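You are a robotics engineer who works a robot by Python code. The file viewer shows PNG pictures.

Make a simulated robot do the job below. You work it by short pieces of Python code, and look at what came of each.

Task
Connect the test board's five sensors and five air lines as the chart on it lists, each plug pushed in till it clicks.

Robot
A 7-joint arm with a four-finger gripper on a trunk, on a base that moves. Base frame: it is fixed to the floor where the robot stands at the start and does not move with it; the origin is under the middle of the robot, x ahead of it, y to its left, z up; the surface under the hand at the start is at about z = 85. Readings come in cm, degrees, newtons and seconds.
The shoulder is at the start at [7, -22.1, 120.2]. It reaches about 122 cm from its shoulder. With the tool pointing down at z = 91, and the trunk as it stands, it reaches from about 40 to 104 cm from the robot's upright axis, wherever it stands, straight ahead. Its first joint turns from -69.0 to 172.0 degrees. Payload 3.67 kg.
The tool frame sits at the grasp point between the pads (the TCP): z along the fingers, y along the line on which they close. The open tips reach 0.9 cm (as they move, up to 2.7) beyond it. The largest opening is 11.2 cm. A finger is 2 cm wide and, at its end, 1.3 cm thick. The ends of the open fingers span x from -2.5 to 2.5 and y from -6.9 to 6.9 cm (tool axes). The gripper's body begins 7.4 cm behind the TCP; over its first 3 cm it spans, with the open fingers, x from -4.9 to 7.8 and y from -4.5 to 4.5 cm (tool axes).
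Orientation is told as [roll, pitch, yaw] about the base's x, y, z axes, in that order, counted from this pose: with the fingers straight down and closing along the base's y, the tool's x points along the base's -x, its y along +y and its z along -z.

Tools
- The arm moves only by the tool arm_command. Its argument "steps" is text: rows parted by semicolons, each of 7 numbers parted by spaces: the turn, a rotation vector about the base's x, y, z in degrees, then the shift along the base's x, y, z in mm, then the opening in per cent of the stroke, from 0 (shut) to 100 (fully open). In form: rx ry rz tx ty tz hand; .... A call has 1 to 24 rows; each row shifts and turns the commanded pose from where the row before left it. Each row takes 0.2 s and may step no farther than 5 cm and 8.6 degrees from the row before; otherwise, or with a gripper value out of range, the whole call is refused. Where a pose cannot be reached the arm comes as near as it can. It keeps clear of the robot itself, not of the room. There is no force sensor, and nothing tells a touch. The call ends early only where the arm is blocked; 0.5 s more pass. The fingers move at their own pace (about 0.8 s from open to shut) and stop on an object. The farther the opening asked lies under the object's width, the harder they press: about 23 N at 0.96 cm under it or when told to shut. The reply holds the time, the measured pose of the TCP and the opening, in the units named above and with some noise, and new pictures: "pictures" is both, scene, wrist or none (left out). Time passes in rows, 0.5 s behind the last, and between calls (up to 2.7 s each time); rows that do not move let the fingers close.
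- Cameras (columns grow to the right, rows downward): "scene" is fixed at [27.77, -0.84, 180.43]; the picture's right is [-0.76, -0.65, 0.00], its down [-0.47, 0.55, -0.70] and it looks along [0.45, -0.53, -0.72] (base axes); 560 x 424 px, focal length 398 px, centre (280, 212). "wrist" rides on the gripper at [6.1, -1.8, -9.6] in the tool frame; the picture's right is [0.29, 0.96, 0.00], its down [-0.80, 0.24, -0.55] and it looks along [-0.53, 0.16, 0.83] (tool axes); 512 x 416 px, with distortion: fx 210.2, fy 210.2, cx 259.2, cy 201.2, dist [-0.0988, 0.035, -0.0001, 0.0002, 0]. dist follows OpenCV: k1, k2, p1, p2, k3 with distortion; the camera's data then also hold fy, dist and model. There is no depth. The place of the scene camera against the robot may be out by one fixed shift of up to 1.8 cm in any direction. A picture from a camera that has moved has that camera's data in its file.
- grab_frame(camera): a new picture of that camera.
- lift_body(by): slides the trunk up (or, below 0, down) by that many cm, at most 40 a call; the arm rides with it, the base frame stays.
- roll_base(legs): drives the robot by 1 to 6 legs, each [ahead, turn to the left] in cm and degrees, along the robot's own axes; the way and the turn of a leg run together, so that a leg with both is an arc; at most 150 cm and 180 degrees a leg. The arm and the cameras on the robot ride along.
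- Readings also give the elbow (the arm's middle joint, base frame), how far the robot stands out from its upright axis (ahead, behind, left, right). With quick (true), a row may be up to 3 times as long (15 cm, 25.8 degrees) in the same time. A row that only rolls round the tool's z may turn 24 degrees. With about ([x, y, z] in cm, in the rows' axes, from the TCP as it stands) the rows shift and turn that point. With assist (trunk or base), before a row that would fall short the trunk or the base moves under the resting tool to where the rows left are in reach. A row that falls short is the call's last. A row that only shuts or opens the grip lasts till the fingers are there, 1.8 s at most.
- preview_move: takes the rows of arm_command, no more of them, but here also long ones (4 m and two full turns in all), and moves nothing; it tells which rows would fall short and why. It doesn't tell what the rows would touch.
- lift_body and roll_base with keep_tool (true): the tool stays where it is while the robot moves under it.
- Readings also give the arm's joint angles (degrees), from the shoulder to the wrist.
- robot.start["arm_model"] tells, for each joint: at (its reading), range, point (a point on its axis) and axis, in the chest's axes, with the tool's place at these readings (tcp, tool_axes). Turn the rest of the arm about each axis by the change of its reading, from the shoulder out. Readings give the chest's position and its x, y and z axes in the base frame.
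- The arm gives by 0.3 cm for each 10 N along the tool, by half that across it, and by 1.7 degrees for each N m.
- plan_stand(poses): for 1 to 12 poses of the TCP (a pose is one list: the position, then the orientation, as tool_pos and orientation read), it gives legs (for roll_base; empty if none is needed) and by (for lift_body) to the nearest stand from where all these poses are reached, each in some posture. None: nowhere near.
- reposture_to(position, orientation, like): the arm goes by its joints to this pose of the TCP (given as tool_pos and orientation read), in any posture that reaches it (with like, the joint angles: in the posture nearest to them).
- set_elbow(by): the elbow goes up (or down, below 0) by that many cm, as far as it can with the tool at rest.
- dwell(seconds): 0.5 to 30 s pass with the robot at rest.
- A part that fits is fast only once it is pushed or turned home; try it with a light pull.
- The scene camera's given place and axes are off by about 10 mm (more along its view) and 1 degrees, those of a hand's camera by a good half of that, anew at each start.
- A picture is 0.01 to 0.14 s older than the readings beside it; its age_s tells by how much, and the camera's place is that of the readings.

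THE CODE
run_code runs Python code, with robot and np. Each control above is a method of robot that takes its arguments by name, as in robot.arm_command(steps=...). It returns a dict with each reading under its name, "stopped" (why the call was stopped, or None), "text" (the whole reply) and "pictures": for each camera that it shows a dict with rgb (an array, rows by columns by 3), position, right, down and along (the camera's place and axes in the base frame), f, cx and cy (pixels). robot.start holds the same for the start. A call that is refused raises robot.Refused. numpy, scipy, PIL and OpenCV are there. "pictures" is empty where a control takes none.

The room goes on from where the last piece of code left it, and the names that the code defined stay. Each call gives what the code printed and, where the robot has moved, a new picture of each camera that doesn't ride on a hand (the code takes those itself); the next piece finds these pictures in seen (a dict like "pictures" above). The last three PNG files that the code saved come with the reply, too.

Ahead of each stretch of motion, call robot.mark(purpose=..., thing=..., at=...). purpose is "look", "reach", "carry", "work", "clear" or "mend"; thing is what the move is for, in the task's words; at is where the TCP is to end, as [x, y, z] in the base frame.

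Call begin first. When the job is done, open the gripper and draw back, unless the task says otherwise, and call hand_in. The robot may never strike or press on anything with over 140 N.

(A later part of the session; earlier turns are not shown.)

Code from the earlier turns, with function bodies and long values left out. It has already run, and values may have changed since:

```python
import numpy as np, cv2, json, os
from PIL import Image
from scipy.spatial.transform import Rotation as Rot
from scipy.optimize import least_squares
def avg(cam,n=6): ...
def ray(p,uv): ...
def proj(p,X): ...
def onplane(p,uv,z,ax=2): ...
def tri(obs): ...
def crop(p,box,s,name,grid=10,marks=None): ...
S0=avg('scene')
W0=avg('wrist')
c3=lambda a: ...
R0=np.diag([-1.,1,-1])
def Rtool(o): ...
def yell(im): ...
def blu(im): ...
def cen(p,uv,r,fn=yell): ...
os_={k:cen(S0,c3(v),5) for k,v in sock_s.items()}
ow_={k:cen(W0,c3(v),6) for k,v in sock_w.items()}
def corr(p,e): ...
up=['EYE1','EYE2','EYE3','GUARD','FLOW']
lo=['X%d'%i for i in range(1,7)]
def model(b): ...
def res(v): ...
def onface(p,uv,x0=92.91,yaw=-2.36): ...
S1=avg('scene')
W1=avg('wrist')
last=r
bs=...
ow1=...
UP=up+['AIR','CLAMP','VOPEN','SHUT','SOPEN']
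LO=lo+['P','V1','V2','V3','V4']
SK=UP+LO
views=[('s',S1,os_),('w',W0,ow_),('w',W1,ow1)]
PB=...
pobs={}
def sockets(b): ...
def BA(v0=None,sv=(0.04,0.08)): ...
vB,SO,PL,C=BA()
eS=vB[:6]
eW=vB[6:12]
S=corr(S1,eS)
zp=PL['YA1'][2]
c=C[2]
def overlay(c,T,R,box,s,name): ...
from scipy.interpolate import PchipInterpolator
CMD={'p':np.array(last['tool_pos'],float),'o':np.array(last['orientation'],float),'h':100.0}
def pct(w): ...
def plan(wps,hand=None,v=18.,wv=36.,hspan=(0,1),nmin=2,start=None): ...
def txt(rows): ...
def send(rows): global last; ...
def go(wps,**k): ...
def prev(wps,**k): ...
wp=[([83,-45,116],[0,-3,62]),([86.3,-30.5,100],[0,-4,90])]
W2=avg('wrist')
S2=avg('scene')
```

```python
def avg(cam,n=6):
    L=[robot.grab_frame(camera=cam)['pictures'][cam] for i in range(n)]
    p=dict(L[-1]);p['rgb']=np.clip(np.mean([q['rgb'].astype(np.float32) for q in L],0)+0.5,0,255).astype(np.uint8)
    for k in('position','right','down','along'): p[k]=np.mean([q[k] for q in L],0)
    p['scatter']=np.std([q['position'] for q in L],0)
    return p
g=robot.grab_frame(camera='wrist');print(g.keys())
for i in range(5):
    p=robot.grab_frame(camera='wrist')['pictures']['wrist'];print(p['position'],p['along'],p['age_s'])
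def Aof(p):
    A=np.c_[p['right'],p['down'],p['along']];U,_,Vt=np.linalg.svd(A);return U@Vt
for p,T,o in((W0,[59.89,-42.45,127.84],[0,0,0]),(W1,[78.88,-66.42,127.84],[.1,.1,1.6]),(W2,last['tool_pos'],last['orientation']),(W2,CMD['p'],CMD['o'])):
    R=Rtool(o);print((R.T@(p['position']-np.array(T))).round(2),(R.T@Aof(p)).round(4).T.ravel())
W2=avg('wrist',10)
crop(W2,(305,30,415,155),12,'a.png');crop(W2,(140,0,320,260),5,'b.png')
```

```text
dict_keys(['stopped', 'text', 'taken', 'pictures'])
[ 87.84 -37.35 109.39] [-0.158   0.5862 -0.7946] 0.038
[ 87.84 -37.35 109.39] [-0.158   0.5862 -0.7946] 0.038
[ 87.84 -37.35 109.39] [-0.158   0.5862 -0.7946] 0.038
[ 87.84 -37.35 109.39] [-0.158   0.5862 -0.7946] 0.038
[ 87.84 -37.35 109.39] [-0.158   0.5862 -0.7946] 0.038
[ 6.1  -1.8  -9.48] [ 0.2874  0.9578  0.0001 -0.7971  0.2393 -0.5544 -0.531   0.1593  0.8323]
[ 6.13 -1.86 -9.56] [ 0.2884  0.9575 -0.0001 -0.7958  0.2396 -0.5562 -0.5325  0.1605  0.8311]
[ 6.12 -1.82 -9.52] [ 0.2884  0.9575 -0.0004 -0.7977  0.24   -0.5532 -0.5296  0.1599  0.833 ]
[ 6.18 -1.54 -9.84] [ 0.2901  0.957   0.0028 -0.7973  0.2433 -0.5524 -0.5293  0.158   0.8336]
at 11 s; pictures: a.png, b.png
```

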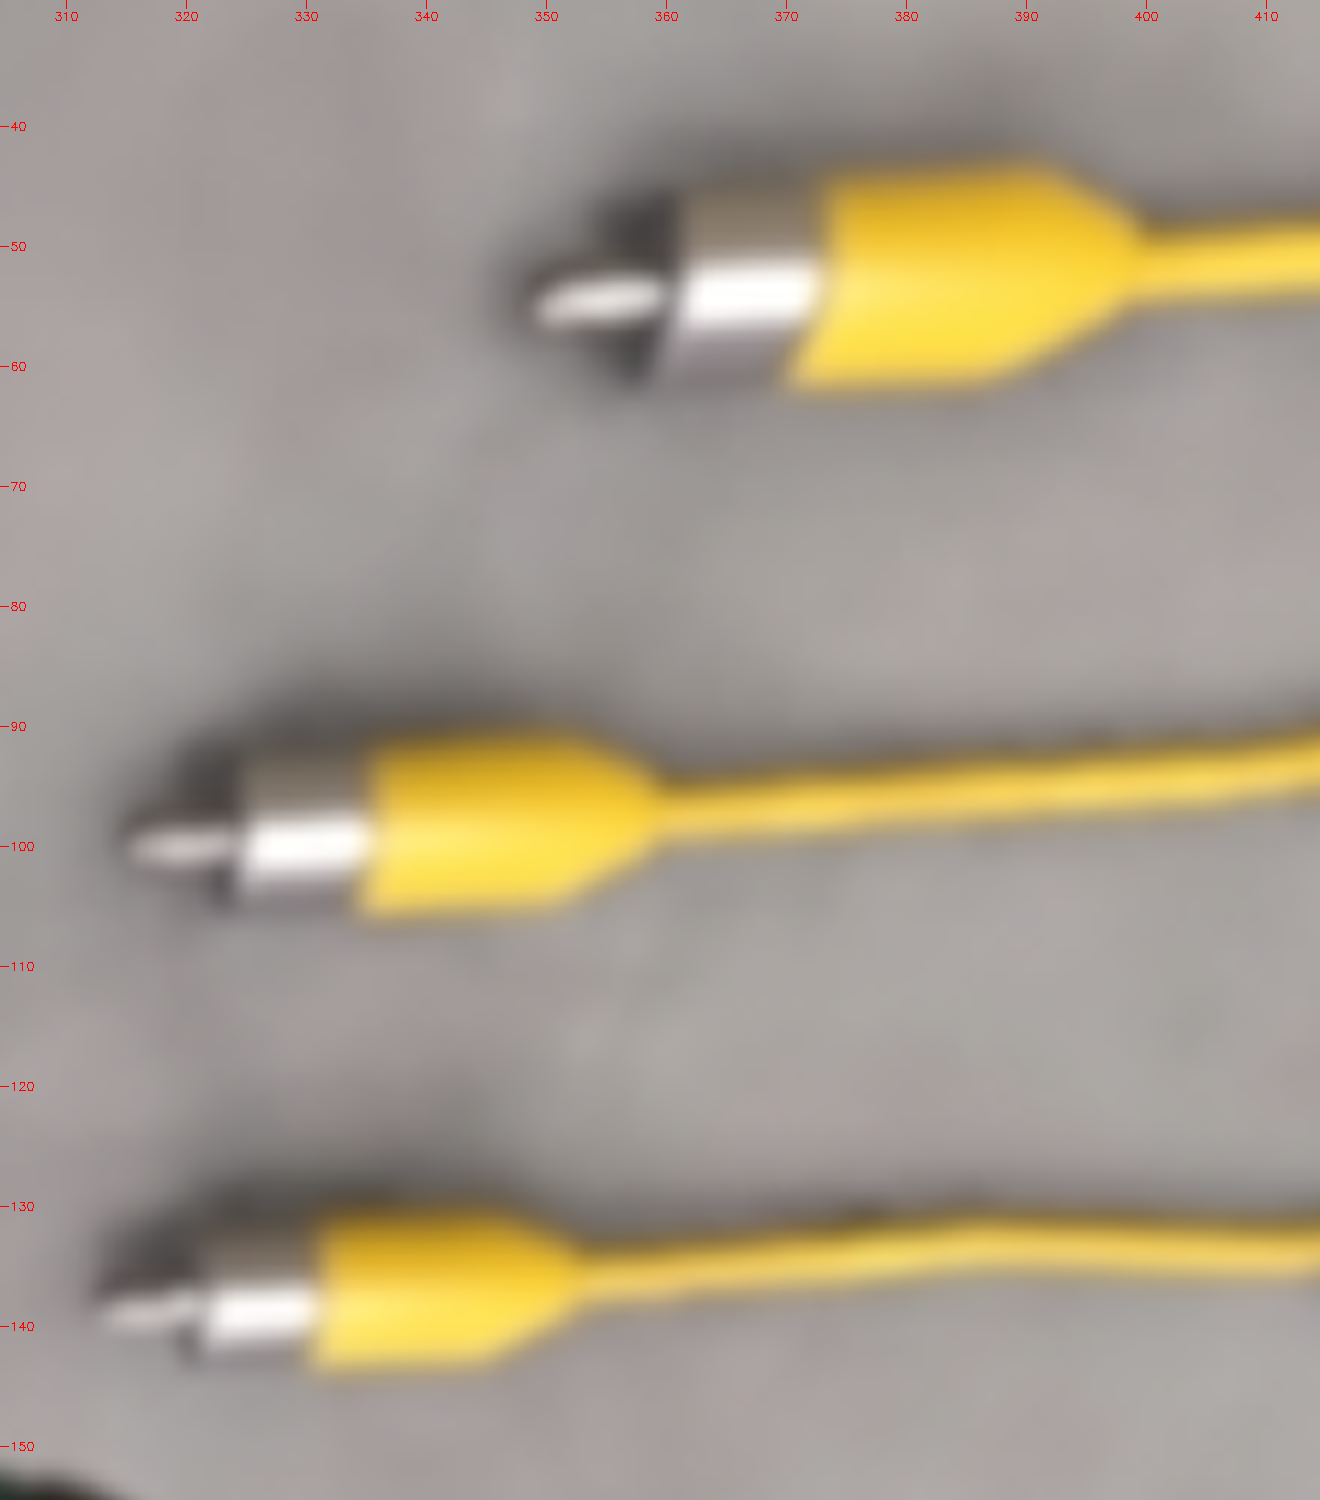

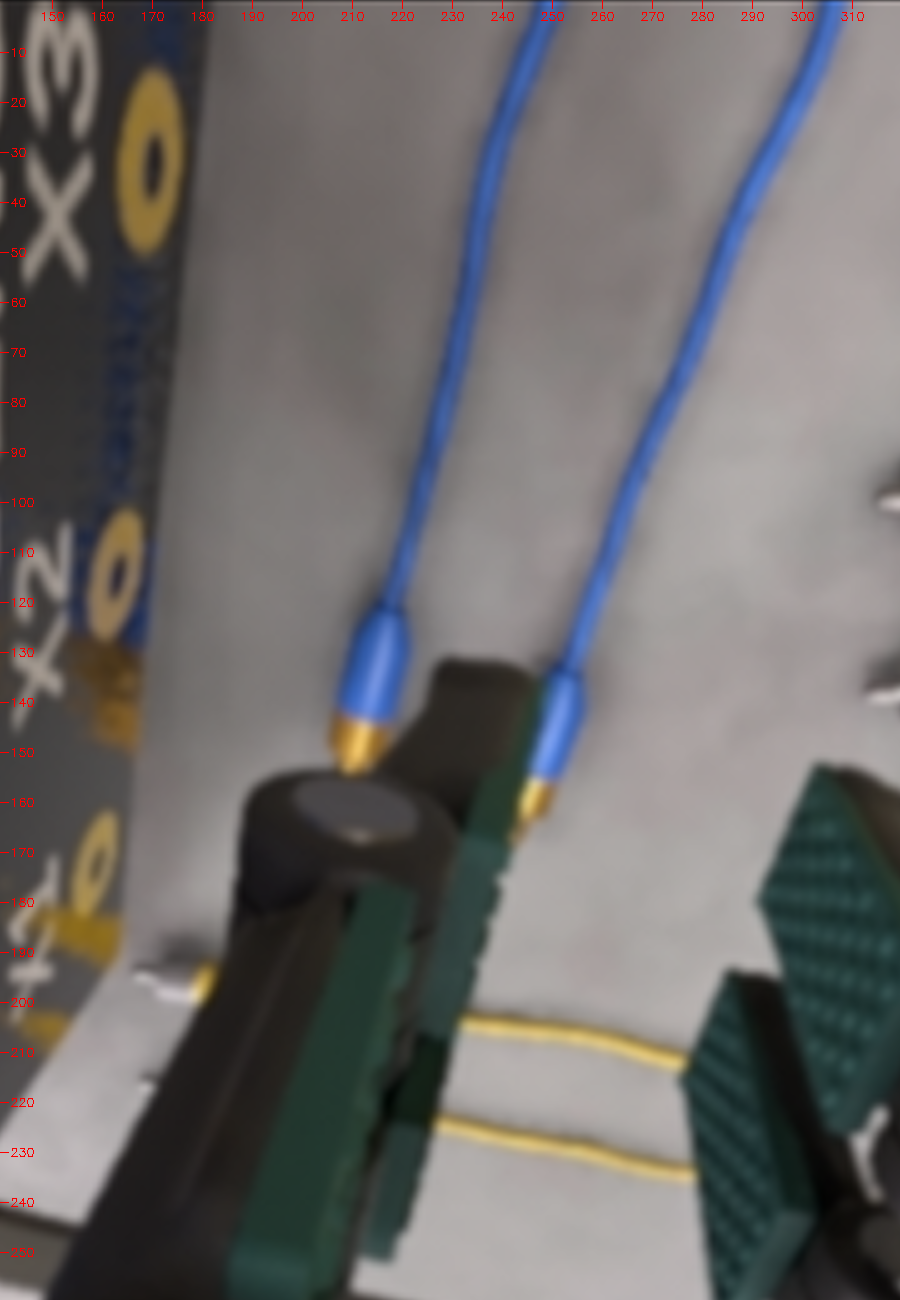

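```python
from scipy.ndimage import gaussian_filter
MP=np.array([6.1,-1.8,-9.48]);MA=R0.T@Aof(W0)
def toolpose(p):
    R=Aof(p)@MA.T;return p['position']-R@MP,R
def ori(R): return Rot.from_matrix(R@R0.T).as_euler('xyz',degrees=True)
def rays(p,uu,vv):
    uv=np.c_[uu.ravel(),vv.ravel()].astype(float)
    if 'dist' in p:
        K=np.array([[p['f'],0,p['cx']],[0,p['fy'],p['cy']],[0,0,1]])
        xy=cv2.undistortPointsIter(uv.reshape(-1,1,2),K,np.array(p['dist']),None,None,(3,30,1e-9)).reshape(-1,2)
    else: xy=(uv-[p['cx'],p['cy']])/p['f']
    d=p['along']+xy[:,:1]*p['right']+xy[:,1:]*p['down'];return d/np.linalg.norm(d,axis=1,keepdims=True)
def chroma(im,kind):
    im=im.astype(np.float32);s=im.sum(-1)+40
    return (im[...,0]+im[...,1]-2*im[...,2])/s if kind=='Y' else (2*im[...,2]-im[...,0]-im[...,1])/s
GEO={'Y':dict(r=0.75,lc=1.8,lb=2.8,rt=0.3,rc=0.72,ln=1.2,rp=0.3,lp=1.0,rw=0.22),'B':dict(r=0.75,lc=1.8,lb=2.8,rt=0.3,rc=0.72,ln=1.2,rp=0.3,lp=1.0,rw=0.22)}
def cone_hit(o,d,s0,s1,r0,r1):
    # o,d in plug frame (x along the axis); nearest hit on a capped frustum
    k=(r1-r0)/(s1-s0);b0=r0+k*(o[0]-s0)
    A=d[:,1]**2+d[:,2]**2-(k*d[:,0])**2;Bq=o[1]*d[:,1]+o[2]*d[:,2]-b0*k*d[:,0];Cq=o[1]**2+o[2]**2-b0**2
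    D=Bq*Bq-A*Cq;ok=D>0;sq=np.sqrt(np.where(ok,D,0));best=np.full(len(d),np.inf)
    for sg in(-1,1):
        t=(-Bq+sg*sq)/A;s=o[0]+t*d[:,0];best=np.where(ok&(t>0)&(s>=s0)&(s<=s1)&(t<best),t,best)
    for s,r_ in((s0,r0),(s1,r1)):
        t=(s-o[0])/(d[:,0]+1e-12);m=((o[1]+t*d[:,1])**2+(o[2]+t*d[:,2])**2<r_*r_)&(t>0)&(t<best);best=np.where(m,t,best)
    return best
def frame_u(u):
    u=u/np.linalg.norm(u);a=np.cross([0,0,1.],u)
    if np.linalg.norm(a)<1e-6:a=np.array([0,1.,0])
    a/=np.linalg.norm(a);return np.c_[u,a,np.cross(u,a)]
def render(c0,D,B,u,g):
    F=frame_u(u);o=F.T@(c0-B);d=D@F
    tb=np.minimum(np.minimum(cone_hit(o,d,-g['lc'],0,g['r'],g['r']),cone_hit(o,d,-g['lb'],-g['lc'],g['rt'],g['r'])),cone_hit(o,d,-g['lb']-1.5,-g['lb'],g['rw'],g['rw']))
    tc=cone_hit(o,d,0,g['ln'],g['rc'],g['rc']);tp=cone_hit(o,d,g['ln'],g['ln']+g['lp'],g['rp'],g['rp'])
    L=np.argmin(np.c_[np.full(len(d),1e9),tb,tc,tp],1);return L
def uvec(yaw,el=0): return np.array([np.cos(np.radians(yaw))*np.cos(np.radians(el)),np.sin(np.radians(yaw))*np.cos(np.radians(el)),np.sin(np.radians(el))])
def fitplug(c,B,yaw,kind,free=(),mask=None,sig=None,show=None):
    g=dict(GEO[kind]);sig=sig or (1.1 if 'dist' in c else 0.6);B=np.array(B,float);ss=3
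    for it in range(2):
        u=uvec(yaw);q=proj(c,[B+u*s for s in(-3.2,1.0)]);pad=c['f']*1.15/((B-c['position'])@c['along'])+2
        x0,y0=np.maximum(0,np.floor(q.min(0)-pad)).astype(int);x1,y1=np.minimum(c['rgb'].shape[1::-1],np.ceil(q.max(0)+pad)).astype(int)
        vv,uu=np.mgrid[y0*ss:y1*ss,x0*ss:x1*ss];D=rays(c,(uu+.5)/ss-.5,(vv+.5)/ss-.5)
        I=chroma(c['rgb'][y0:y1,x0:x1],kind);v2,u2=np.mgrid[y0:y1,x0:x1];P=np.stack([u2,v2],-1)-q[0];e=q[1]-q[0];t=np.clip(P@e/(e@e),0,1)
        Wm=(np.linalg.norm(P-t[...,None]*e,axis=-1)<pad)&(P@e/(e@e)>-0.05)
        if mask is not None: Wm&=mask[y0:y1,x0:x1]
        bg=np.percentile(I[Wm],25 if kind=='Y' else 35);fg=np.percentile(I[Wm],88);J=np.clip((I-bg)/(fg-bg),0,0.85)/0.85
        def mod(x):
            gg=dict(g);gg.update(dict(zip(free,x[3:])));L=render(c['position'],D,np.r_[x[:2],B[2]],uvec(x[2]),gg).reshape(vv.shape)
            M=gaussian_filter((L==1).astype(float),sig*ss).reshape(y1-y0,ss,x1-x0,ss).mean((1,3));return np.clip(M,0,0.85)/0.85
        x=np.r_[B[:2],yaw,[g[k] for k in free]];h=np.r_[0.04,0.04,1.5,[0.03]*len(free)]
        for k in range(8):
            r=(mod(x)-J)[Wm];Jc=np.array([((mod(x+h*e_)-mod(x-h*e_))/2)[Wm] for e_ in np.eye(len(x))]).T
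            dx=-np.linalg.solve(Jc.T@Jc+1e-3*np.eye(len(x)),Jc.T@r);x=x+np.clip(dx,-6,6)*h
            if np.abs(dx).max()<0.05:break
        B=np.r_[x[:2],B[2]];yaw=x[2];g.update(dict(zip(free,x[3:])))
    if show is not None: show.append((c,B,uvec(yaw),g))
    return B,yaw,float(np.sqrt(np.mean(r**2))),{k:round(g[k],2) for k in free}
def drawplug(c,B,u,g,s=6,half=45,extra=None):
    q=proj(c,B);x0,y0=int(q[0]-half),int(q[1]-half);o=crop(c,(x0,y0,x0+2*half,y0+2*half),s,None)
    vv,uu=np.mgrid[:o.shape[0],:o.shape[1]];L=render(c['position'],rays(c,(uu+.5)/s-.5+x0,(vv+.5)/s-.5+y0),B,u,g).reshape(vv.shape)
    E=(L!=np.roll(L,1,0))|(L!=np.roll(L,1,1));o[E&((uu+vv)%4<2)]=(255,0,255)
    if extra is not None:
        for pts in extra:
            qq=((proj(c,pts)-[x0,y0]+0.5)*s-0.5).round().astype(np.int32).reshape(-1,2)
            for a in qq: cv2.circle(o,tuple(int(z) for z in a),1,(0,255,0),-1)
    return o
YAW={'YA1':0,'YA2':0,'YB1':22,'YB2':22,'YC1':17,'YC2':17,'YD1':-18,'YD2':-18,'BA1':90,'BA2':90,'BD1':-25,'BD2':-25,'YE1':90,'YE2':90,'BC1':14,'BC2':14,'BB1':0,'BB2':-15,'BE1':-20}
c2=corr(W2,eW);sh=[]
for k in['YB1','YB2','YC1','BA2']:
    print(k,fitplug(c2,PL[k]+1.2*uvec(YAW[k]),YAW[k],k[0],free=('r','lc','lb'),show=sh))
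Image.fromarray(np.vstack([np.hstack([drawplug(*a,s=9,half=35) for a in sh[:2]]),np.hstack([drawplug(*a,s=9,half=35) for a in sh[2:]])])).save('a.png')
```

```text
YB1 (array([ 78.38647006, -31.3754073 ,  85.85078618]), np.float64(22.92318796717777), 0.05236602628942352, {'r': np.float64(0.75), 'lc': np.float64(1.72), 'lb': np.float64(2.82)})
YB2 (array([ 79.91469328, -35.26702052,  85.85078618]), np.float64(22.401392174543325), 0.04609605909748725, {'r': np.float64(0.72), 'lc': np.float64(1.75), 'lb': np.float64(2.71)})
YC1 (array([ 78.57191778, -39.96046319,  85.85078618]), np.float64(21.346538611432553), 0.053687576415428644, {'r': np.float64(0.71), 'lc': np.float64(1.7), 'lb': np.float64(2.71)})
BA2 (array([ 91.11811192, -26.92827758,  85.85078618]), np.float64(87.09503049679424), 0.03484927282665016, {'r': np.float64(0.72), 'lc': np.float64(1.55), 'lb': np.float64(2.54)})
at 11 s; pictures: a.png
```

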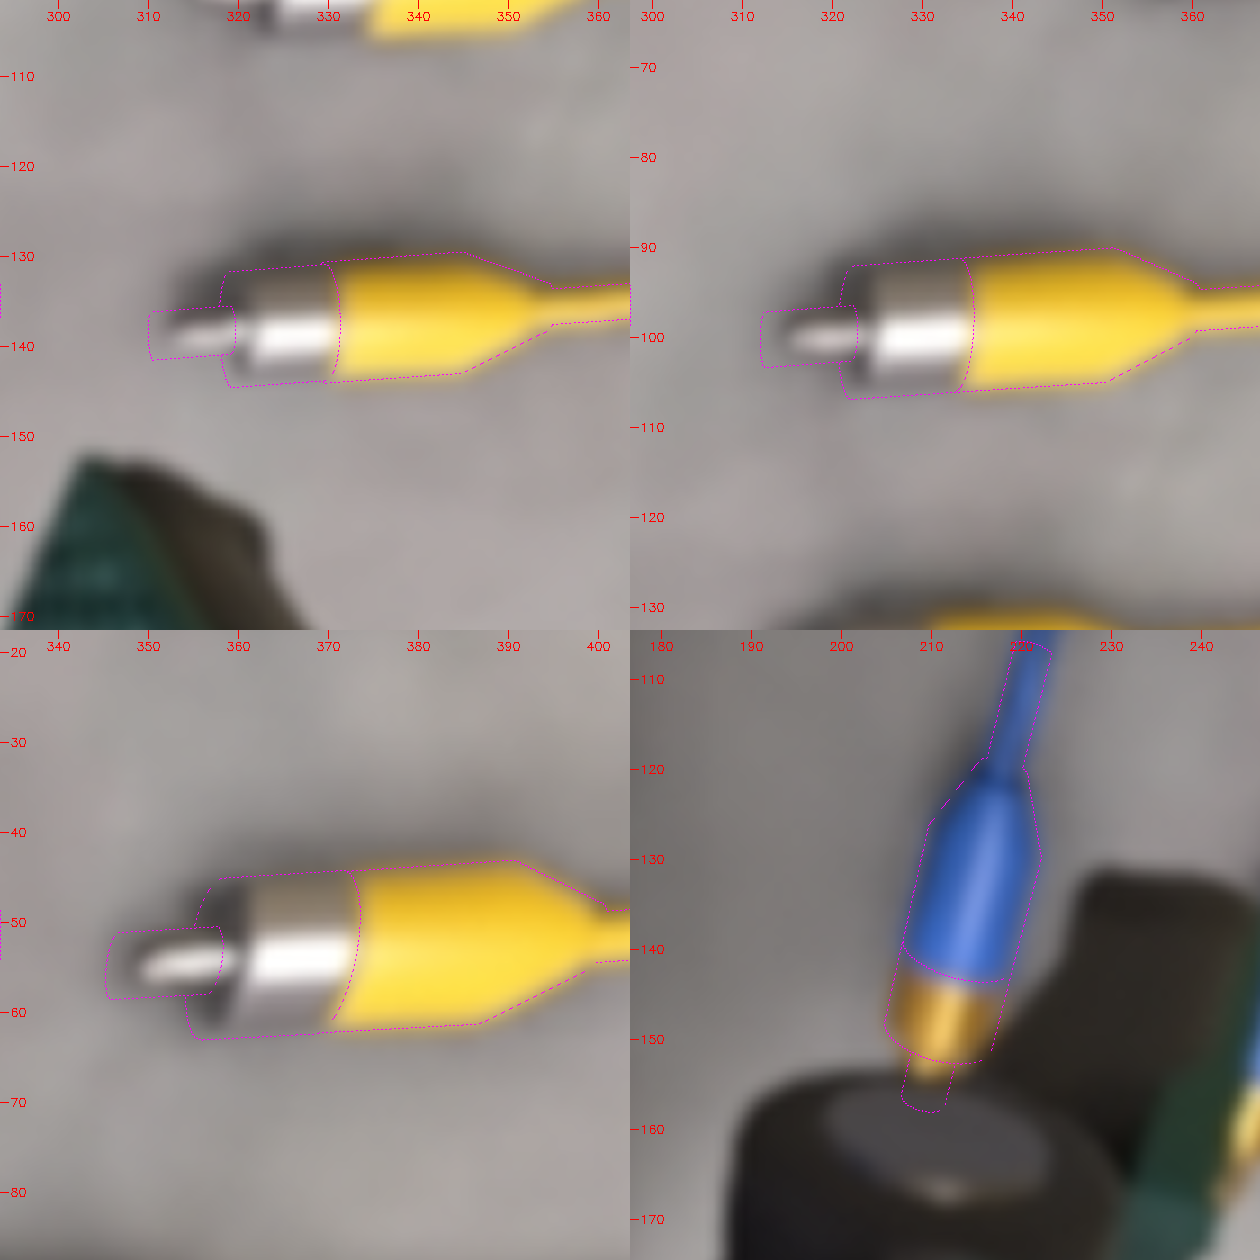

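```python
GEO['Y'].update(r=0.72,lc=1.68,lb=2.7,rc=0.68,ln=1.05,lp=1.1,rp=0.3);GEO['B'].update(r=0.72,lc=1.62,lb=2.62,rc=0.7,ln=1.1,lp=1.1,rp=0.3)
BY=-2.18
def fitring(c,X,kind,mask=None,rad=(1.0,0.38),freer=False):
    n=uvec(BY);a=np.cross([0,0,1.],n);X=np.array(X,float);ss=3;sig=1.1 if 'dist' in c else 0.6;ro,ri=rad
    for it in range(2):
        t=np.linspace(0,6.283,24);q=proj(c,X+1.3*(np.outer(np.cos(t),a)+np.outer(np.sin(t),[0,0,1])))
        x0,y0=np.maximum(0,np.floor(q.min(0)-3)).astype(int);x1,y1=np.minimum(c['rgb'].shape[1::-1],np.ceil(q.max(0)+3)).astype(int)
        vv,uu=np.mgrid[y0*ss:y1*ss,x0*ss:x1*ss];D=rays(c,(uu+.5)/ss-.5,(vv+.5)/ss-.5)
        H=c['position']+D*(((X-c['position'])@n)/(D@n))[:,None]-X;ha=(H@a).reshape(vv.shape);hz=H[:,2].reshape(vv.shape)
        dn=lambda M:M.reshape(y1-y0,ss,x1-x0,ss).mean((1,3))
        Wm=cv2.dilate((dn(np.hypot(ha,hz))<1.25).astype(np.uint8),np.ones((3,3)))>0
        if mask is not None: Wm&=mask[y0:y1,x0:x1]
        I=c['rgb'][y0:y1,x0:x1].astype(float)[Wm];px=max(np.abs(np.gradient(hz)).mean(),np.abs(np.gradient(ha)).mean())*2
        def res(x):
            r_=np.hypot(ha-x[0],hz-x[1]);R1,R2=(x[2],x[3]) if freer else (ro,ri)
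            A=np.stack([dn(gaussian_filter(np.clip((R-r_)/px+.5,0,1),sig*ss))[Wm] for R in(R1,R2)]+[np.ones(Wm.sum()),dn(ha)[Wm],dn(hz)[Wm]],1)
            return (A@np.linalg.lstsq(A,I,rcond=None)[0]-I).ravel()
        o=least_squares(lambda x:res(x-1),np.array([0,0,ro,ri][:4 if freer else 2])+1.,diff_step=0.01,loss='soft_l1',f_scale=8);x=o.x-1
        X=X+a*x[0]+[0,0,x[1]]
        if freer: ro,ri=x[2:]
    return X,round(float(np.sqrt(np.mean(o.fun**2))),1),(round(ro,2),round(ri,2))
kindof=lambda k:'Y' if k in up+lo else 'B'
print(fitring(c2,onface(c2,(169.5,32),vB[12],BY),'Y',freer=True),fitring(c2,onface(c2,(162.5,114.5),vB[12],BY),'Y',freer=True))
views.append(('w',W2,{'X3':np.array([169.5,32]),'X2':np.array([162.5,114.5])}))
C=[corr(p,eS if t=='s' else eW) for t,p,o in views]
for c,(t,p,o) in zip(C,views):
    for k in o:
        X,e,_=fitring(c,onface(c,o[k],vB[12],BY),kindof(k));n=proj(c,X)
        if np.linalg.norm(n-o[k])>0.5: print(k,(n-o[k]).round(2),e)
        o[k]=n
for k in['YB1','YB2','YC1','BA2']: pobs[k][3]=proj(c2,PL[k])
YW={}
for k in pobs:
    YW[k]=[]
    for i in list(pobs[k]):
        B,yw,e,_=fitplug(C[i],onplane(C[i],pobs[k][i],zp)+1.15*uvec(YAW[k]),YAW[k],k[0]);pobs[k][i]=proj(C[i],B-1.15*uvec(yw));YW[k].append((round(yw,1),round(e,2)))
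    print(k,np.array(YW[k]).tolist())
vB,SO,PL,C=BA(vB,sv=(0.03,0.05));eS=vB[:6];eW=vB[6:12]
print(vB[-24:].reshape(-1,6).round(2))
for k in['X2','X3','P','AIR']: print(k,SO[k].round(2))
for k in['BA1','BA2','YB1']: print(k,PL[k].round(2))
```

```text
(array([ 93.90972071, -36.4725894 ,  93.41886524]), 5.6, (np.float64(0.98), np.float64(0.35))) (array([ 94.10956058, -31.22283927,  93.41330099]), 8.5, (np.float64(0.99), np.float64(0.34)))
GUARD [ 0.32 -0.4 ] 4.9
X6 [-0.3   0.49] 7.0
X3 [0.48 1.  ] 6.1
X2 [0.45 0.29] 8.8
YA1 [[4.6, 0.14], [1.0, 0.19]]
YA2 [[4.7, 0.15], [2.6, 0.17]]
YB1 [[19.3, 0.14], [22.4, 0.16], [22.4, 0.12], [23.1, 0.06]]
YB2 [[21.1, 0.16], [20.3, 0.16], [23.3, 0.12], [22.5, 0.05]]
YC1 [[21.6, 0.17], [17.6, 0.16], [21.6, 0.11], [21.3, 0.05]]
YC2 [[15.9, 0.16], [20.2, 0.16], [22.5, 0.12]]
YD1 [[-14.5, 0.18], [-14.5, 0.14], [-15.2, 0.14]]
YD2 [[-8.8, 0.17], [-12.1, 0.12]]
BA2 [[83.9, 0.06], [85.9, 0.12], [87.1, 0.04]]
BA1 [[84.8, 0.05], [84.7, 0.11], [87.1, 0.1]]
BD1 [[-27.4, 0.08], [-27.4, 0.05], [-27.4, 0.06]]
BD2 [[-27.7, 0.07], [-28.4, 0.05], [-27.3, 0.05]]
YE1 [[76.8, 0.21], [89.4, 0.12]]
YE2 [[73.3, 0.2], [88.4, 0.12]]
BC1 [[9.3, 0.1], [14.8, 0.09]]
BC2 [[16.0, 0.08], [17.7, 0.09]]
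BB1 [[3.3, 0.13], [1.9, 0.07]]
BB2 [[-16.0, 0.11], [-16.4, 0.07]]
BE1 [[-19.8, 0.12], [-20.5, 0.05]]
rms 0.42 eS [-1.1  -0.27 -2.58  0.22  1.46 -0.88] eW [-0.2  -0.01  0.14  0.16 -0.27 -0.19] +- [0.1  0.25 0.34 0.12 0.12 0.14]
board [ 93.85  -2.17 106.47  93.44] +- [0.09 0.17 0.42 0.42] plug z 85.63 0.42
[[ 0.   -0.   -0.    0.    0.   -0.  ]
 [-0.01  0.   -0.   -0.02 -0.    0.01]
 [ 0.   -0.    0.    0.02  0.01 -0.01]
 [ 0.   -0.    0.   -0.   -0.    0.01]]
X2 [ 94.19 -31.14  93.44]
X3 [ 93.99 -36.37  93.44]
P [ 92.39 -78.8   93.44]
AIR [ 92.7  -70.5  106.47]
BA1 [ 86.97 -27.74  85.63]
BA2 [ 91.2  -27.9   85.63]
YB1 [ 77.33 -31.67  85.63]
at 11 s; pictures: none, as the robot has not moved
```

```python
def bright(p,g=0.6): return (255*(p['rgb']/255.)**g).astype(np.uint8)
A=np.hstack([crop(bright(W1),(125,110,185,215),10,None),crop(bright(W1),(325,170,415,275),10,None)]);Image.fromarray(A).save('a.png')
crop(bright(W2),(215,120,340,240),11,'b.png')
```

```text
at 11 s; pictures: a.png, b.png
```

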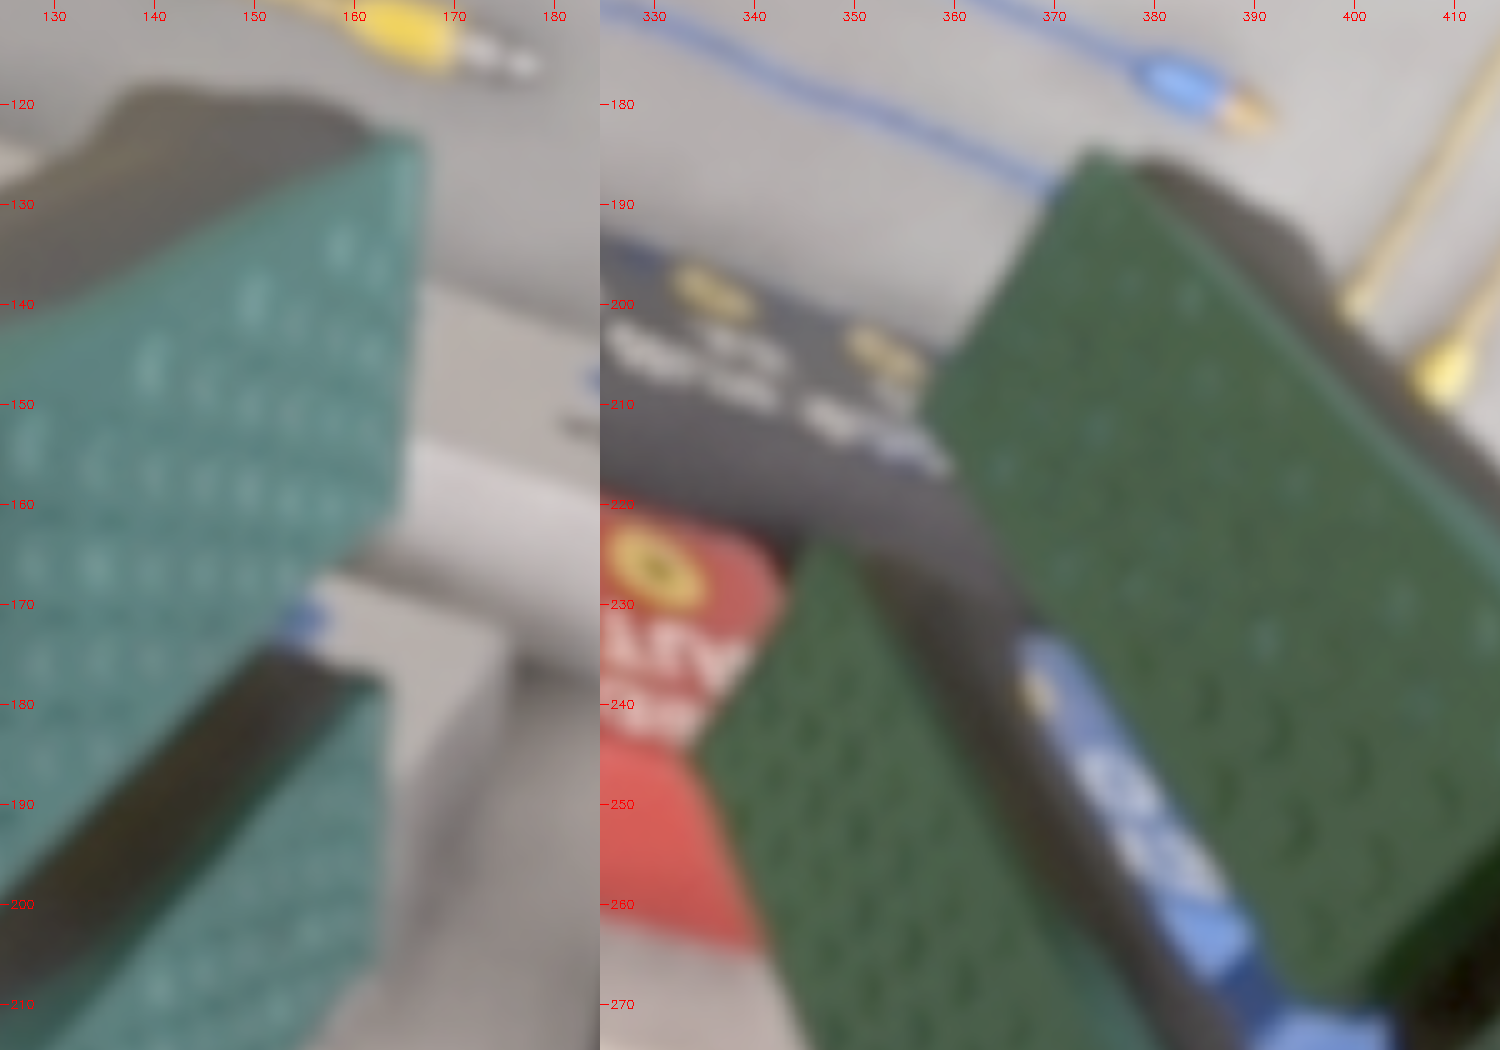

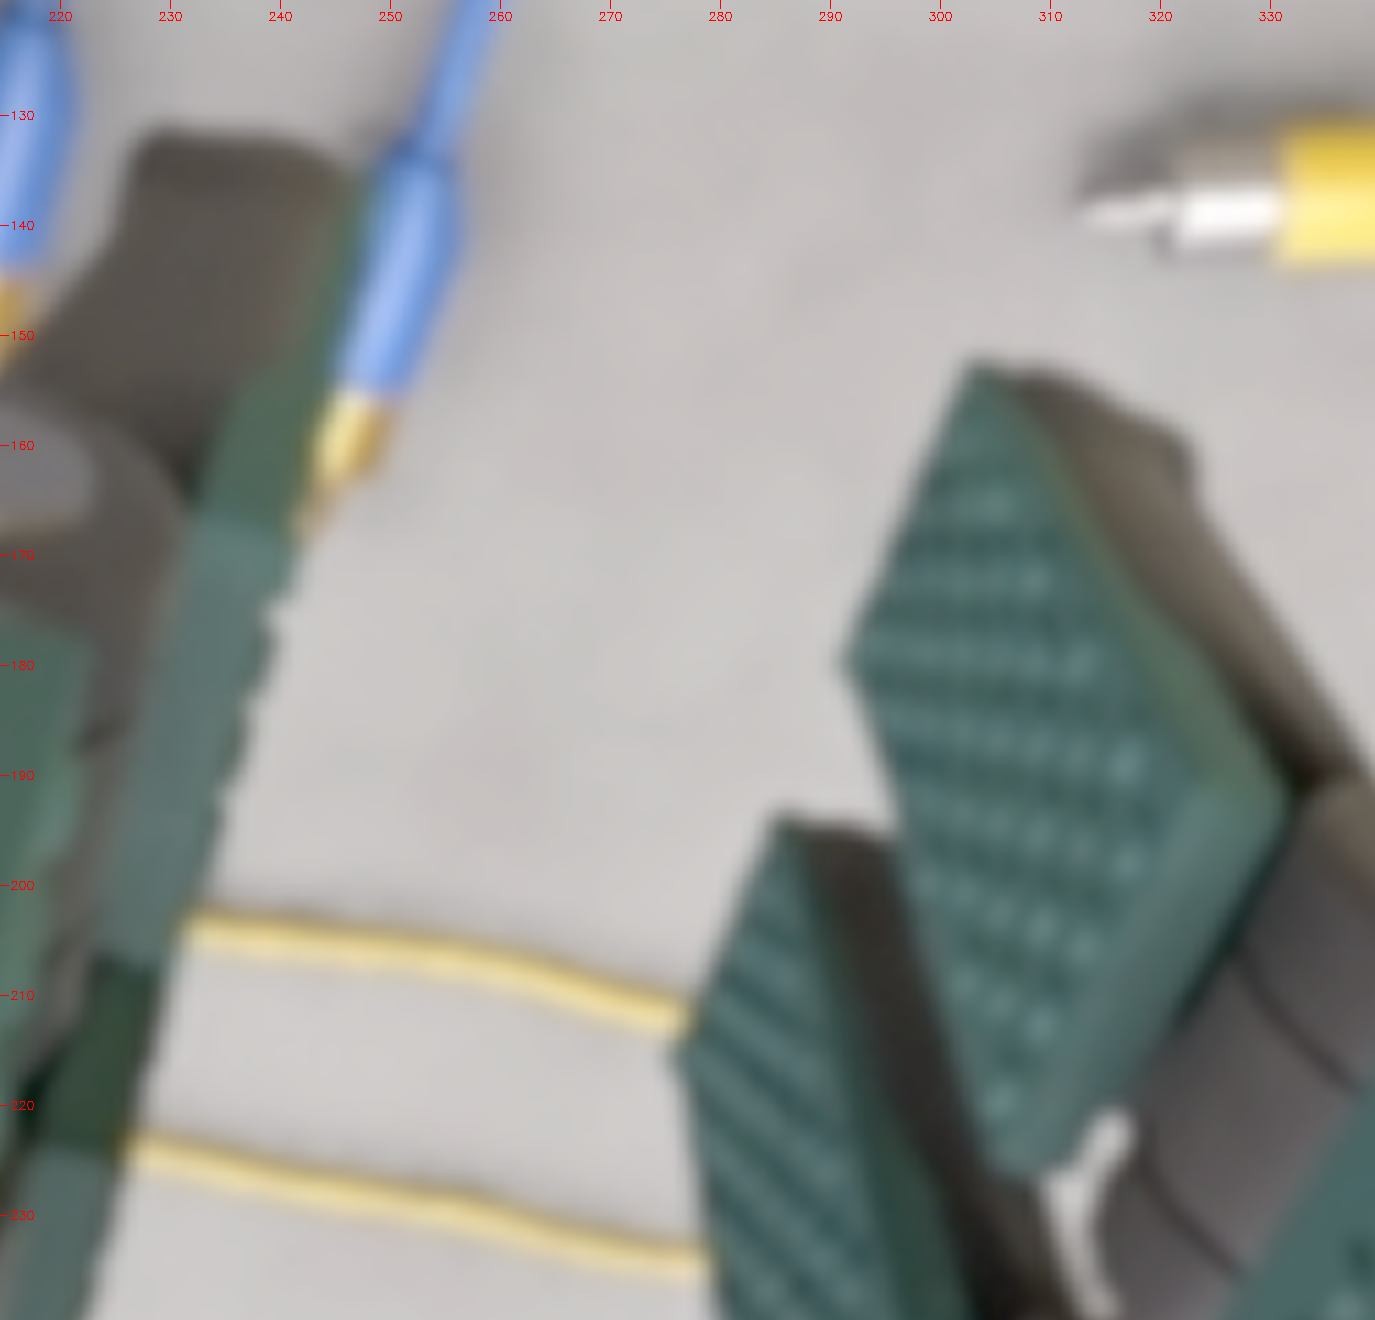

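```python
def toolcam(p,e=None):
    q=dict(p);q['position']=MP.copy();q['right'],q['down'],q['along']=MA.T;return corr(q,eW if e is None else e)
tc=toolcam(W1);print(tc['position'])
Lo=[(167.6,123.3),(164.6,160.5),(163.8,177.5),(162.5,205.5)];Ro=[(373.7,183.5),(356.2,210.3),(346.2,223.3),(333.4,244.5)];R2=[(302.5,151.6),(290.7,179.8),(285,193),(275.4,215.7)]
def f(x):
    y0,L0,x0,xo,xi,L2,y2=x;xs=x0+np.array([xo,xi,-xi,-xo])
    return np.r_[(proj(tc,[(a,y0-5.6,L0) for a in xs])-Lo).ravel(),(proj(tc,[(a,y0+5.6,L0) for a in xs])-Ro).ravel(),(proj(tc,[(a,y0+y2,L2) for a in xs])-R2).ravel()]
o=least_squares(f,[0,.9,0,2.5,.5,2.6,1.6]);print(o.x.round(3),o.fun.round(1))
```

```text
[ 5.98252312 -1.96945814 -9.35929034]
[0.058 0.71  0.094 2.461 0.525 2.457 1.594] [-0.1  0.   0.3 -0.6  0.1 -0.3 -0.  -0.4 -0.   0.3 -0.4  0.4  0.9  0.4 -0.8  0.4  0.1  0.1  0.  -0.2 -0.1  0.2 -0.1 -0.1]
at 11 s; pictures: none, as the robot has not moved
```

```python
def BA(v0,sv=(0.03,0.05)):
    n=len(SK);nb=4+3*n;nv=len(views);PK=list(pobs)
    base=12+nb+1+2*len(PK)
    v0=np.r_[v0,np.zeros(base+6*nv-len(v0))]
    def cams(v): return [corr(p,v[:6]) if t=='s' else corr(p,v[6:12]+v[base+6*i:base+6*i+6]) for i,(t,p,o) in enumerate(views)]
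    xs=[2.46,.525,-.525,-2.46]
    def res(v):
        C=cams(v);D=sockets(v[12:12+nb]);r=[]
        for c,(t,p,o) in zip(C,views):
            if o: r.append(((proj(c,[D[k] for k in o])-np.array(list(o.values())))/0.25).ravel())
        zt=v[12+nb]
        for j,k in enumerate(PK):
            X=np.r_[v[13+nb+2*j:15+nb+2*j],zt]
            for i,u in pobs[k].items(): r.append((proj(C[i],X)-u)/0.35)
        tc=toolcam(W1,v[6:12]);r.append(np.r_[(proj(tc,[(a,-5.6,.87) for a in xs])-Lo).ravel(),(proj(tc,[(a,5.6,.87) for a in xs])-Ro).ravel()]/0.7)
        r+=[v[:3]/1.2,v[3:6]/0.8,v[6:9]/0.4,v[9:12]/0.5,v[16+n:12+nb]/0.02,(v[base:].reshape(-1,6)/np.repeat(sv,3)).ravel()]
        return np.concatenate(r)
    o=least_squares(res,v0,loss='soft_l1',x_scale='jac');v=o.x
    sd=np.sqrt(np.diag(np.linalg.inv(o.jac.T@o.jac)))
    print('rms',np.sqrt(np.mean(o.fun**2)).round(2),'eS',v[:6].round(2),'eW',v[6:12].round(2),'+-',sd[6:12].round(2));print('board',v[12:16].round(2),'+-',sd[12:16].round(2),'plug z',v[12+nb].round(2),sd[12+nb].round(2))
    return v,sockets(v[12:12+nb]),{k:np.r_[v[13+nb+2*j:15+nb+2*j],v[12+nb]] for j,k in enumerate(PK)},cams(v)
vB,SO,PL,C=BA(vB);eS=vB[:6];eW=vB[6:12];zp=PL['BA1'][2];tc=toolcam(W1)
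o=least_squares(f,[0,.9,0,2.5,.5,2.6,1.6]);print(o.x.round(3),tc['position'])
PIT=4.0;LT=2.68;XB=-3.0;CL=0.13
def grasp_pose(B,yaw,xb=None,cl=None):
    xb=XB if xb is None else xb;cl=CL if cl is None else cl
    a=np.radians(PIT);z=zp-0.7+cl+2.5*np.sin(a)+LT*np.cos(a)
    zt=((z-zp)-xb*np.sin(a))/np.cos(a)
    o=np.array([0,-PIT,yaw]);T=np.array([B[0],B[1],zp])-Rtool(o)@np.array([xb,0,zt]);return T,o,zt
B=PL['BA1']+1.15*uvec(86.3);T,o,zt=grasp_pose(B,86.3);print(T,o,zt)
Tm,Rm=toolpose(W2);print(Tm,ori(Rm),CMD)
robot.mark(purpose='reach',thing='first plug of the blue tube in front of the sensor hub',at=T.round(1).tolist())
off=Tm-CMD['p']
go([(T+[0,0,3.5]-off,o)],v=14)
W3=avg('wrist');Tm,Rm=toolpose(W3);print(Tm-CMD['p'],ori(Rm))
c=corr(W3,eW);sh=[];print(B,fitplug(c,B,86.3,'B',show=sh));Image.fromarray(drawplug(*sh[0],s=8,half=70)).save('a.png');crop(W3,(0,0,512,416),2.5,'b.png',grid=50)
```

```text
rms 0.42 eS [-0.95 -0.23 -2.51  0.19  1.36 -0.88] eW [-0.29 -0.04  0.29  0.16 -0.18 -0.18] +- [0.03 0.03 0.04 0.09 0.08 0.1 ]
board [ 93.92  -2.15 106.31  93.29] +- [0.05 0.11 0.08 0.1 ] plug z 85.47 0.09
[0.004 0.856 0.014 2.46  0.525 2.604 1.592] [ 5.89487468 -2.04508989 -9.20971142]
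[ 86.88798119 -29.68865632  87.74913417] [ 0.  -4.  86.3] 2.4932055837830354
[ 86.05422262 -30.62177042 100.34221984] [-0.19868234 -3.91314057 90.15885853] {'p': array([ 86.3, -30.5, 100. ]), 'o': array([ 0., -4., 90.]), 'h': 28.571428571428584}
t 13.1 pos [87.0, -29.46, 91.04] err [-0.13  0.11  0.13] ori [0.0, -4.3, 86.5] w 3.15 q [135.3, -4.7, 13.1, 109.2, -4.3, -24.9, -68.4]
[-0.14616784  0.05141285  0.28474376] [-0.03739838 -4.20520748 86.54817299]
[ 87.0923298  -26.52864736  85.47127133] (array([ 86.90743743, -26.32644922,  85.47127133]), np.float64(87.0717280949748), 0.04137593357993098, {})
at 13 s; pictures: scene, a.png, b.png
```

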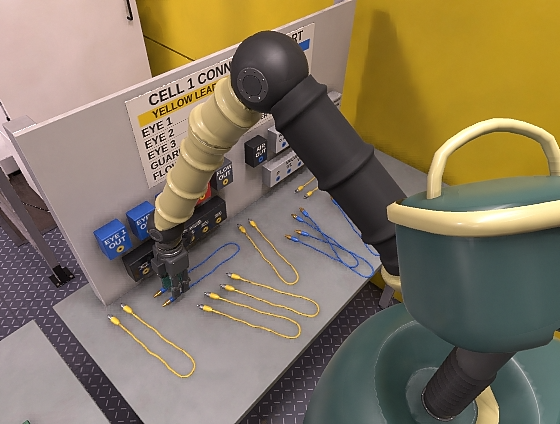

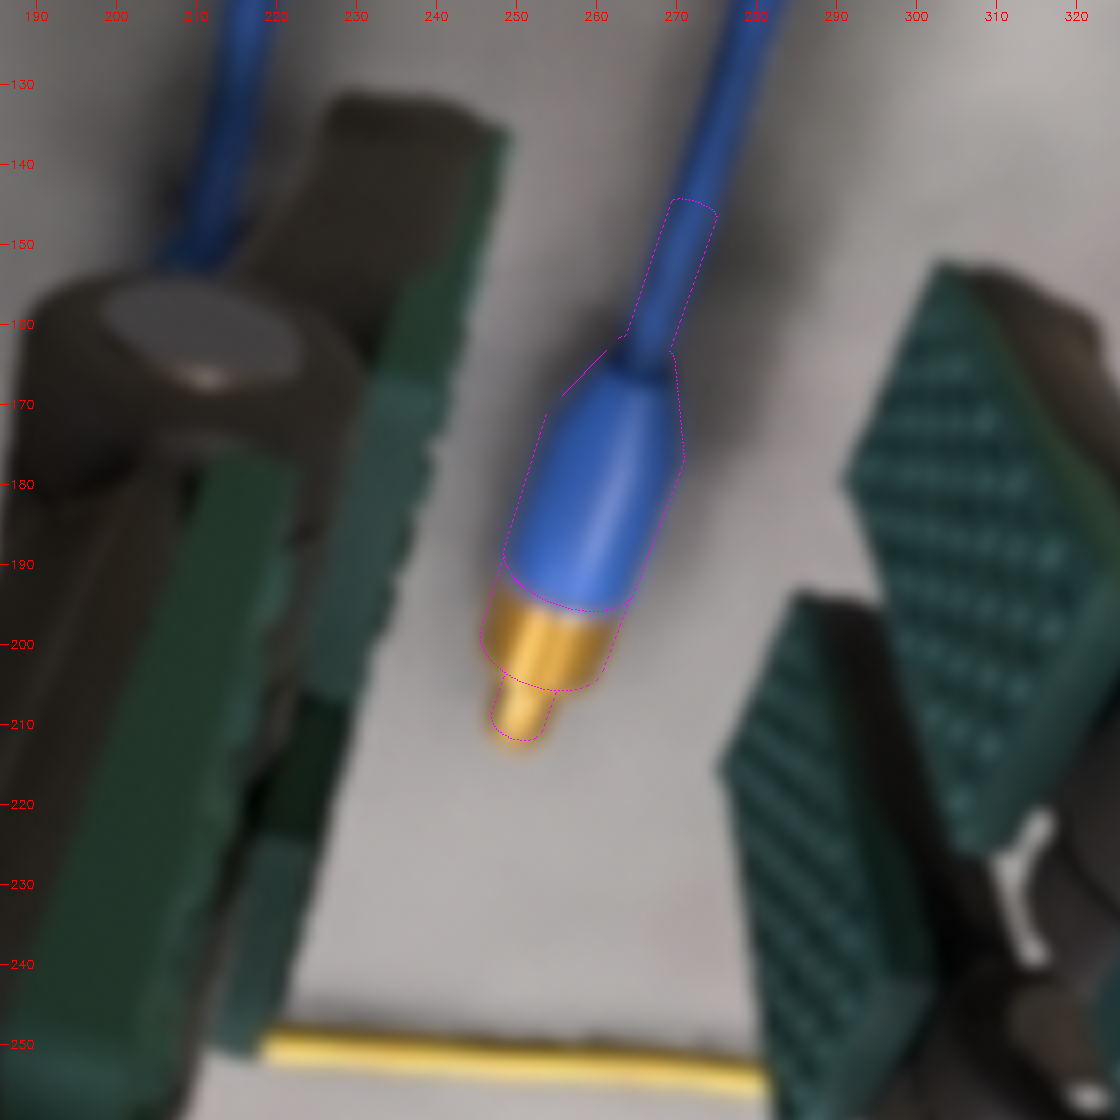

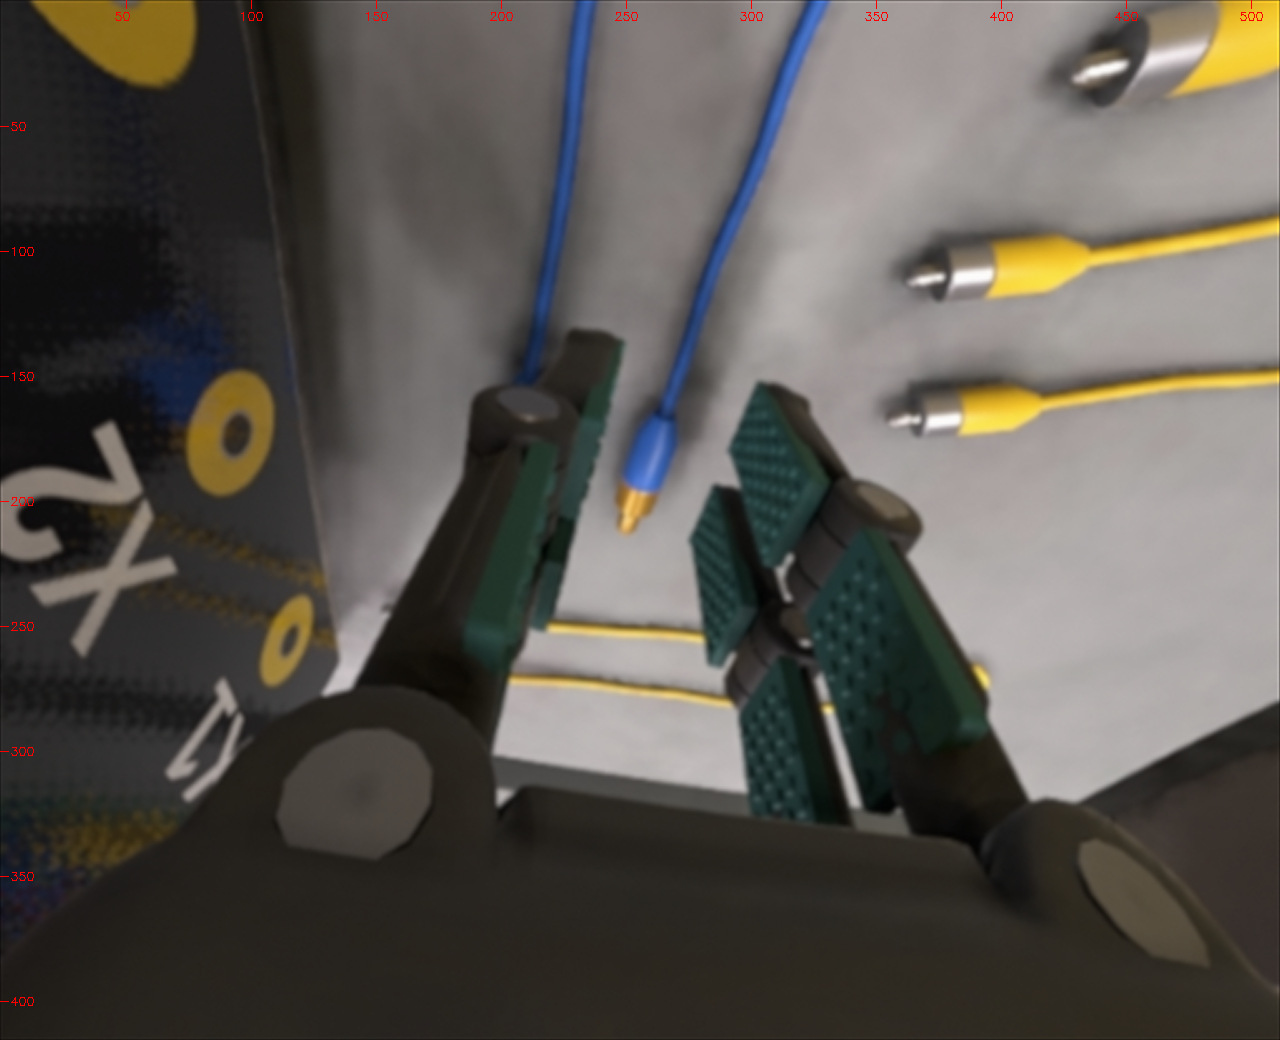

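```python
def addview(W,socks=(),plugs=(),mask=None):
    c=corr(W,eW);o={}
    for k in socks:
        X,e,_=fitring(c,SO[k],kindof(k),rad=(0.99,0.35),mask=mask);o[k]=proj(c,X);print(k,(X-SO[k]).round(2),e)
    views.append(('w',W,o));i=len(views)-1
    for k in plugs:
        B,yw,e,_=fitplug(c,PL[k]+1.15*uvec(YAW[k]),YAW[k],k[0]);pobs[k][i]=proj(c,B-1.15*uvec(yw));print(k,(B-1.15*uvec(yw)-PL[k]).round(2),round(yw,1),round(e,2))
YAW['BA1']=87
addview(W3,['X1','X2'],['YB1','YB2','BA1'])
vB,SO,PL,C=BA(vB,sv=(0.06,0.1));eS=vB[:6];eW=vB[6:12];zp=PL['BA1'][2];print(vB[-30:].reshape(-1,6).round(2))
print(fitplug(C[-1],PL['BA1']+1.15*uvec(87),87,'B'),fitplug(corr(W3,eW),PL['BA1']+1.15*uvec(87),87,'B'))
p=robot.grab_frame(camera='wrist')['pictures']['wrist'];print(toolpose(p)[0],toolpose(W3)[0],W3['scatter'],last['tool_pos'],CMD)
```

```text
X1 [ 0.02  0.48 -0.08] 6.5
X2 [ 0.01  0.23 -0.08] 7.6
YB1 [-0.3   0.08  0.  ] 23.1 0.06
YB2 [-0.27  0.06  0.  ] 22.5 0.06
BA1 [-0.17  0.2   0.  ] 87.1 0.04
rms 0.43 eS [-0.83 -0.3  -2.37  0.16  1.31 -0.88] eW [-0.3  -0.04  0.3   0.17 -0.15 -0.12] +- [0.03 0.03 0.04 0.11 0.11 0.12]
board [ 93.82  -2.16 106.39  93.4 ] +- [0.07 0.14 0.07 0.09] plug z 85.59 0.09
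[[ 0.   -0.   -0.    0.   -0.    0.  ]
 [ 0.    0.01 -0.05 -0.02  0.01 -0.08]
 [ 0.08 -0.01  0.03  0.04  0.03 -0.06]
 [ 0.04  0.   -0.02  0.    0.03  0.04]
 [-0.07 -0.1  -0.    0.03 -0.05  0.01]]
(array([ 87.03315402, -26.5085373 ,  85.58906477]), np.float64(87.00007649263652), 0.051619017848833715, {}) (array([ 86.92302634, -26.40081133,  85.58906477]), np.float64(87.05123985027149), 0.048281149818502254, {})
[ 86.98759073 -29.51547305  91.1916581 ] [ 86.98759073 -29.51547305  91.1916581 ] [0. 0. 0.] [87.0, -29.46, 91.04] {'p': array([ 87.13375857, -29.5668859 ,  90.90691434]), 'o': array([ 0. , -4. , 86.3]), 'h': 28.571428571428584}
at 13 s; pictures: none, as the robot has not moved
```

```python
def grip(h,n=1):
    return send([(np.r_[np.zeros(6),h],np.r_[CMD['p'],CMD['o']])]*n)
B=np.array([86.98,-26.46,zp]);T,o,zt=grasp_pose(B,87.0);print(T,zt)
OFF=np.array([-0.08,0.0,0.2])
rows=plan([(T-OFF,o)],v=8);rows+=[(np.r_[np.zeros(6),0],rows[-1][1])]
send(rows)
W4=avg('wrist');print(toolpose(W4)[0])
go([(CMD['p']+[-0.5,0,4],CMD['o'])],v=10)
W5=avg('wrist');print(toolpose(W5)[0])
tcp=lambda W:toolcam(W)
ut=np.array([-np.cos(np.radians(PIT)),0,np.sin(np.radians(PIT))]);print(Rtool([0,-PIT,0]).T@[1,0,0])
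ut=Rtool([0,-PIT,0]).T@[1,0,0]
Image.fromarray(np.hstack([drawplug(toolcam(W),np.array([XB,0,zt]),ut,GEO['B'],s=8,half=50) for W in(W4,W5)])).save('a.png');crop(W5,(0,0,512,416),2.5,'b.png',grid=50)
```

```text
[ 86.81427247 -29.62226965  87.86692761] 2.4932055837830354
t 15.2 pos [86.76, -29.53, 87.83] err [-0.13  0.09  0.16] ori [0.0, -4.2, 87.0] w 1.4 q [132.3, -5.3, 12.7, 108.9, -5.0, -22.4, -68.4]
[ 86.78488589 -29.55982845  87.84696858]
t 16.6 pos [86.21, -29.57, 91.79] err [-0.18  0.05  0.12] ori [0.0, -4.2, 87.0] w 1.4 q [136.4, -4.6, 13.6, 110.4, -5.0, -25.0, -68.0]
[ 86.1810528  -29.39595459  91.94812258]
[-0.99756405  0.          0.06975647]
at 17 s; pictures: scene, a.png, b.png
```

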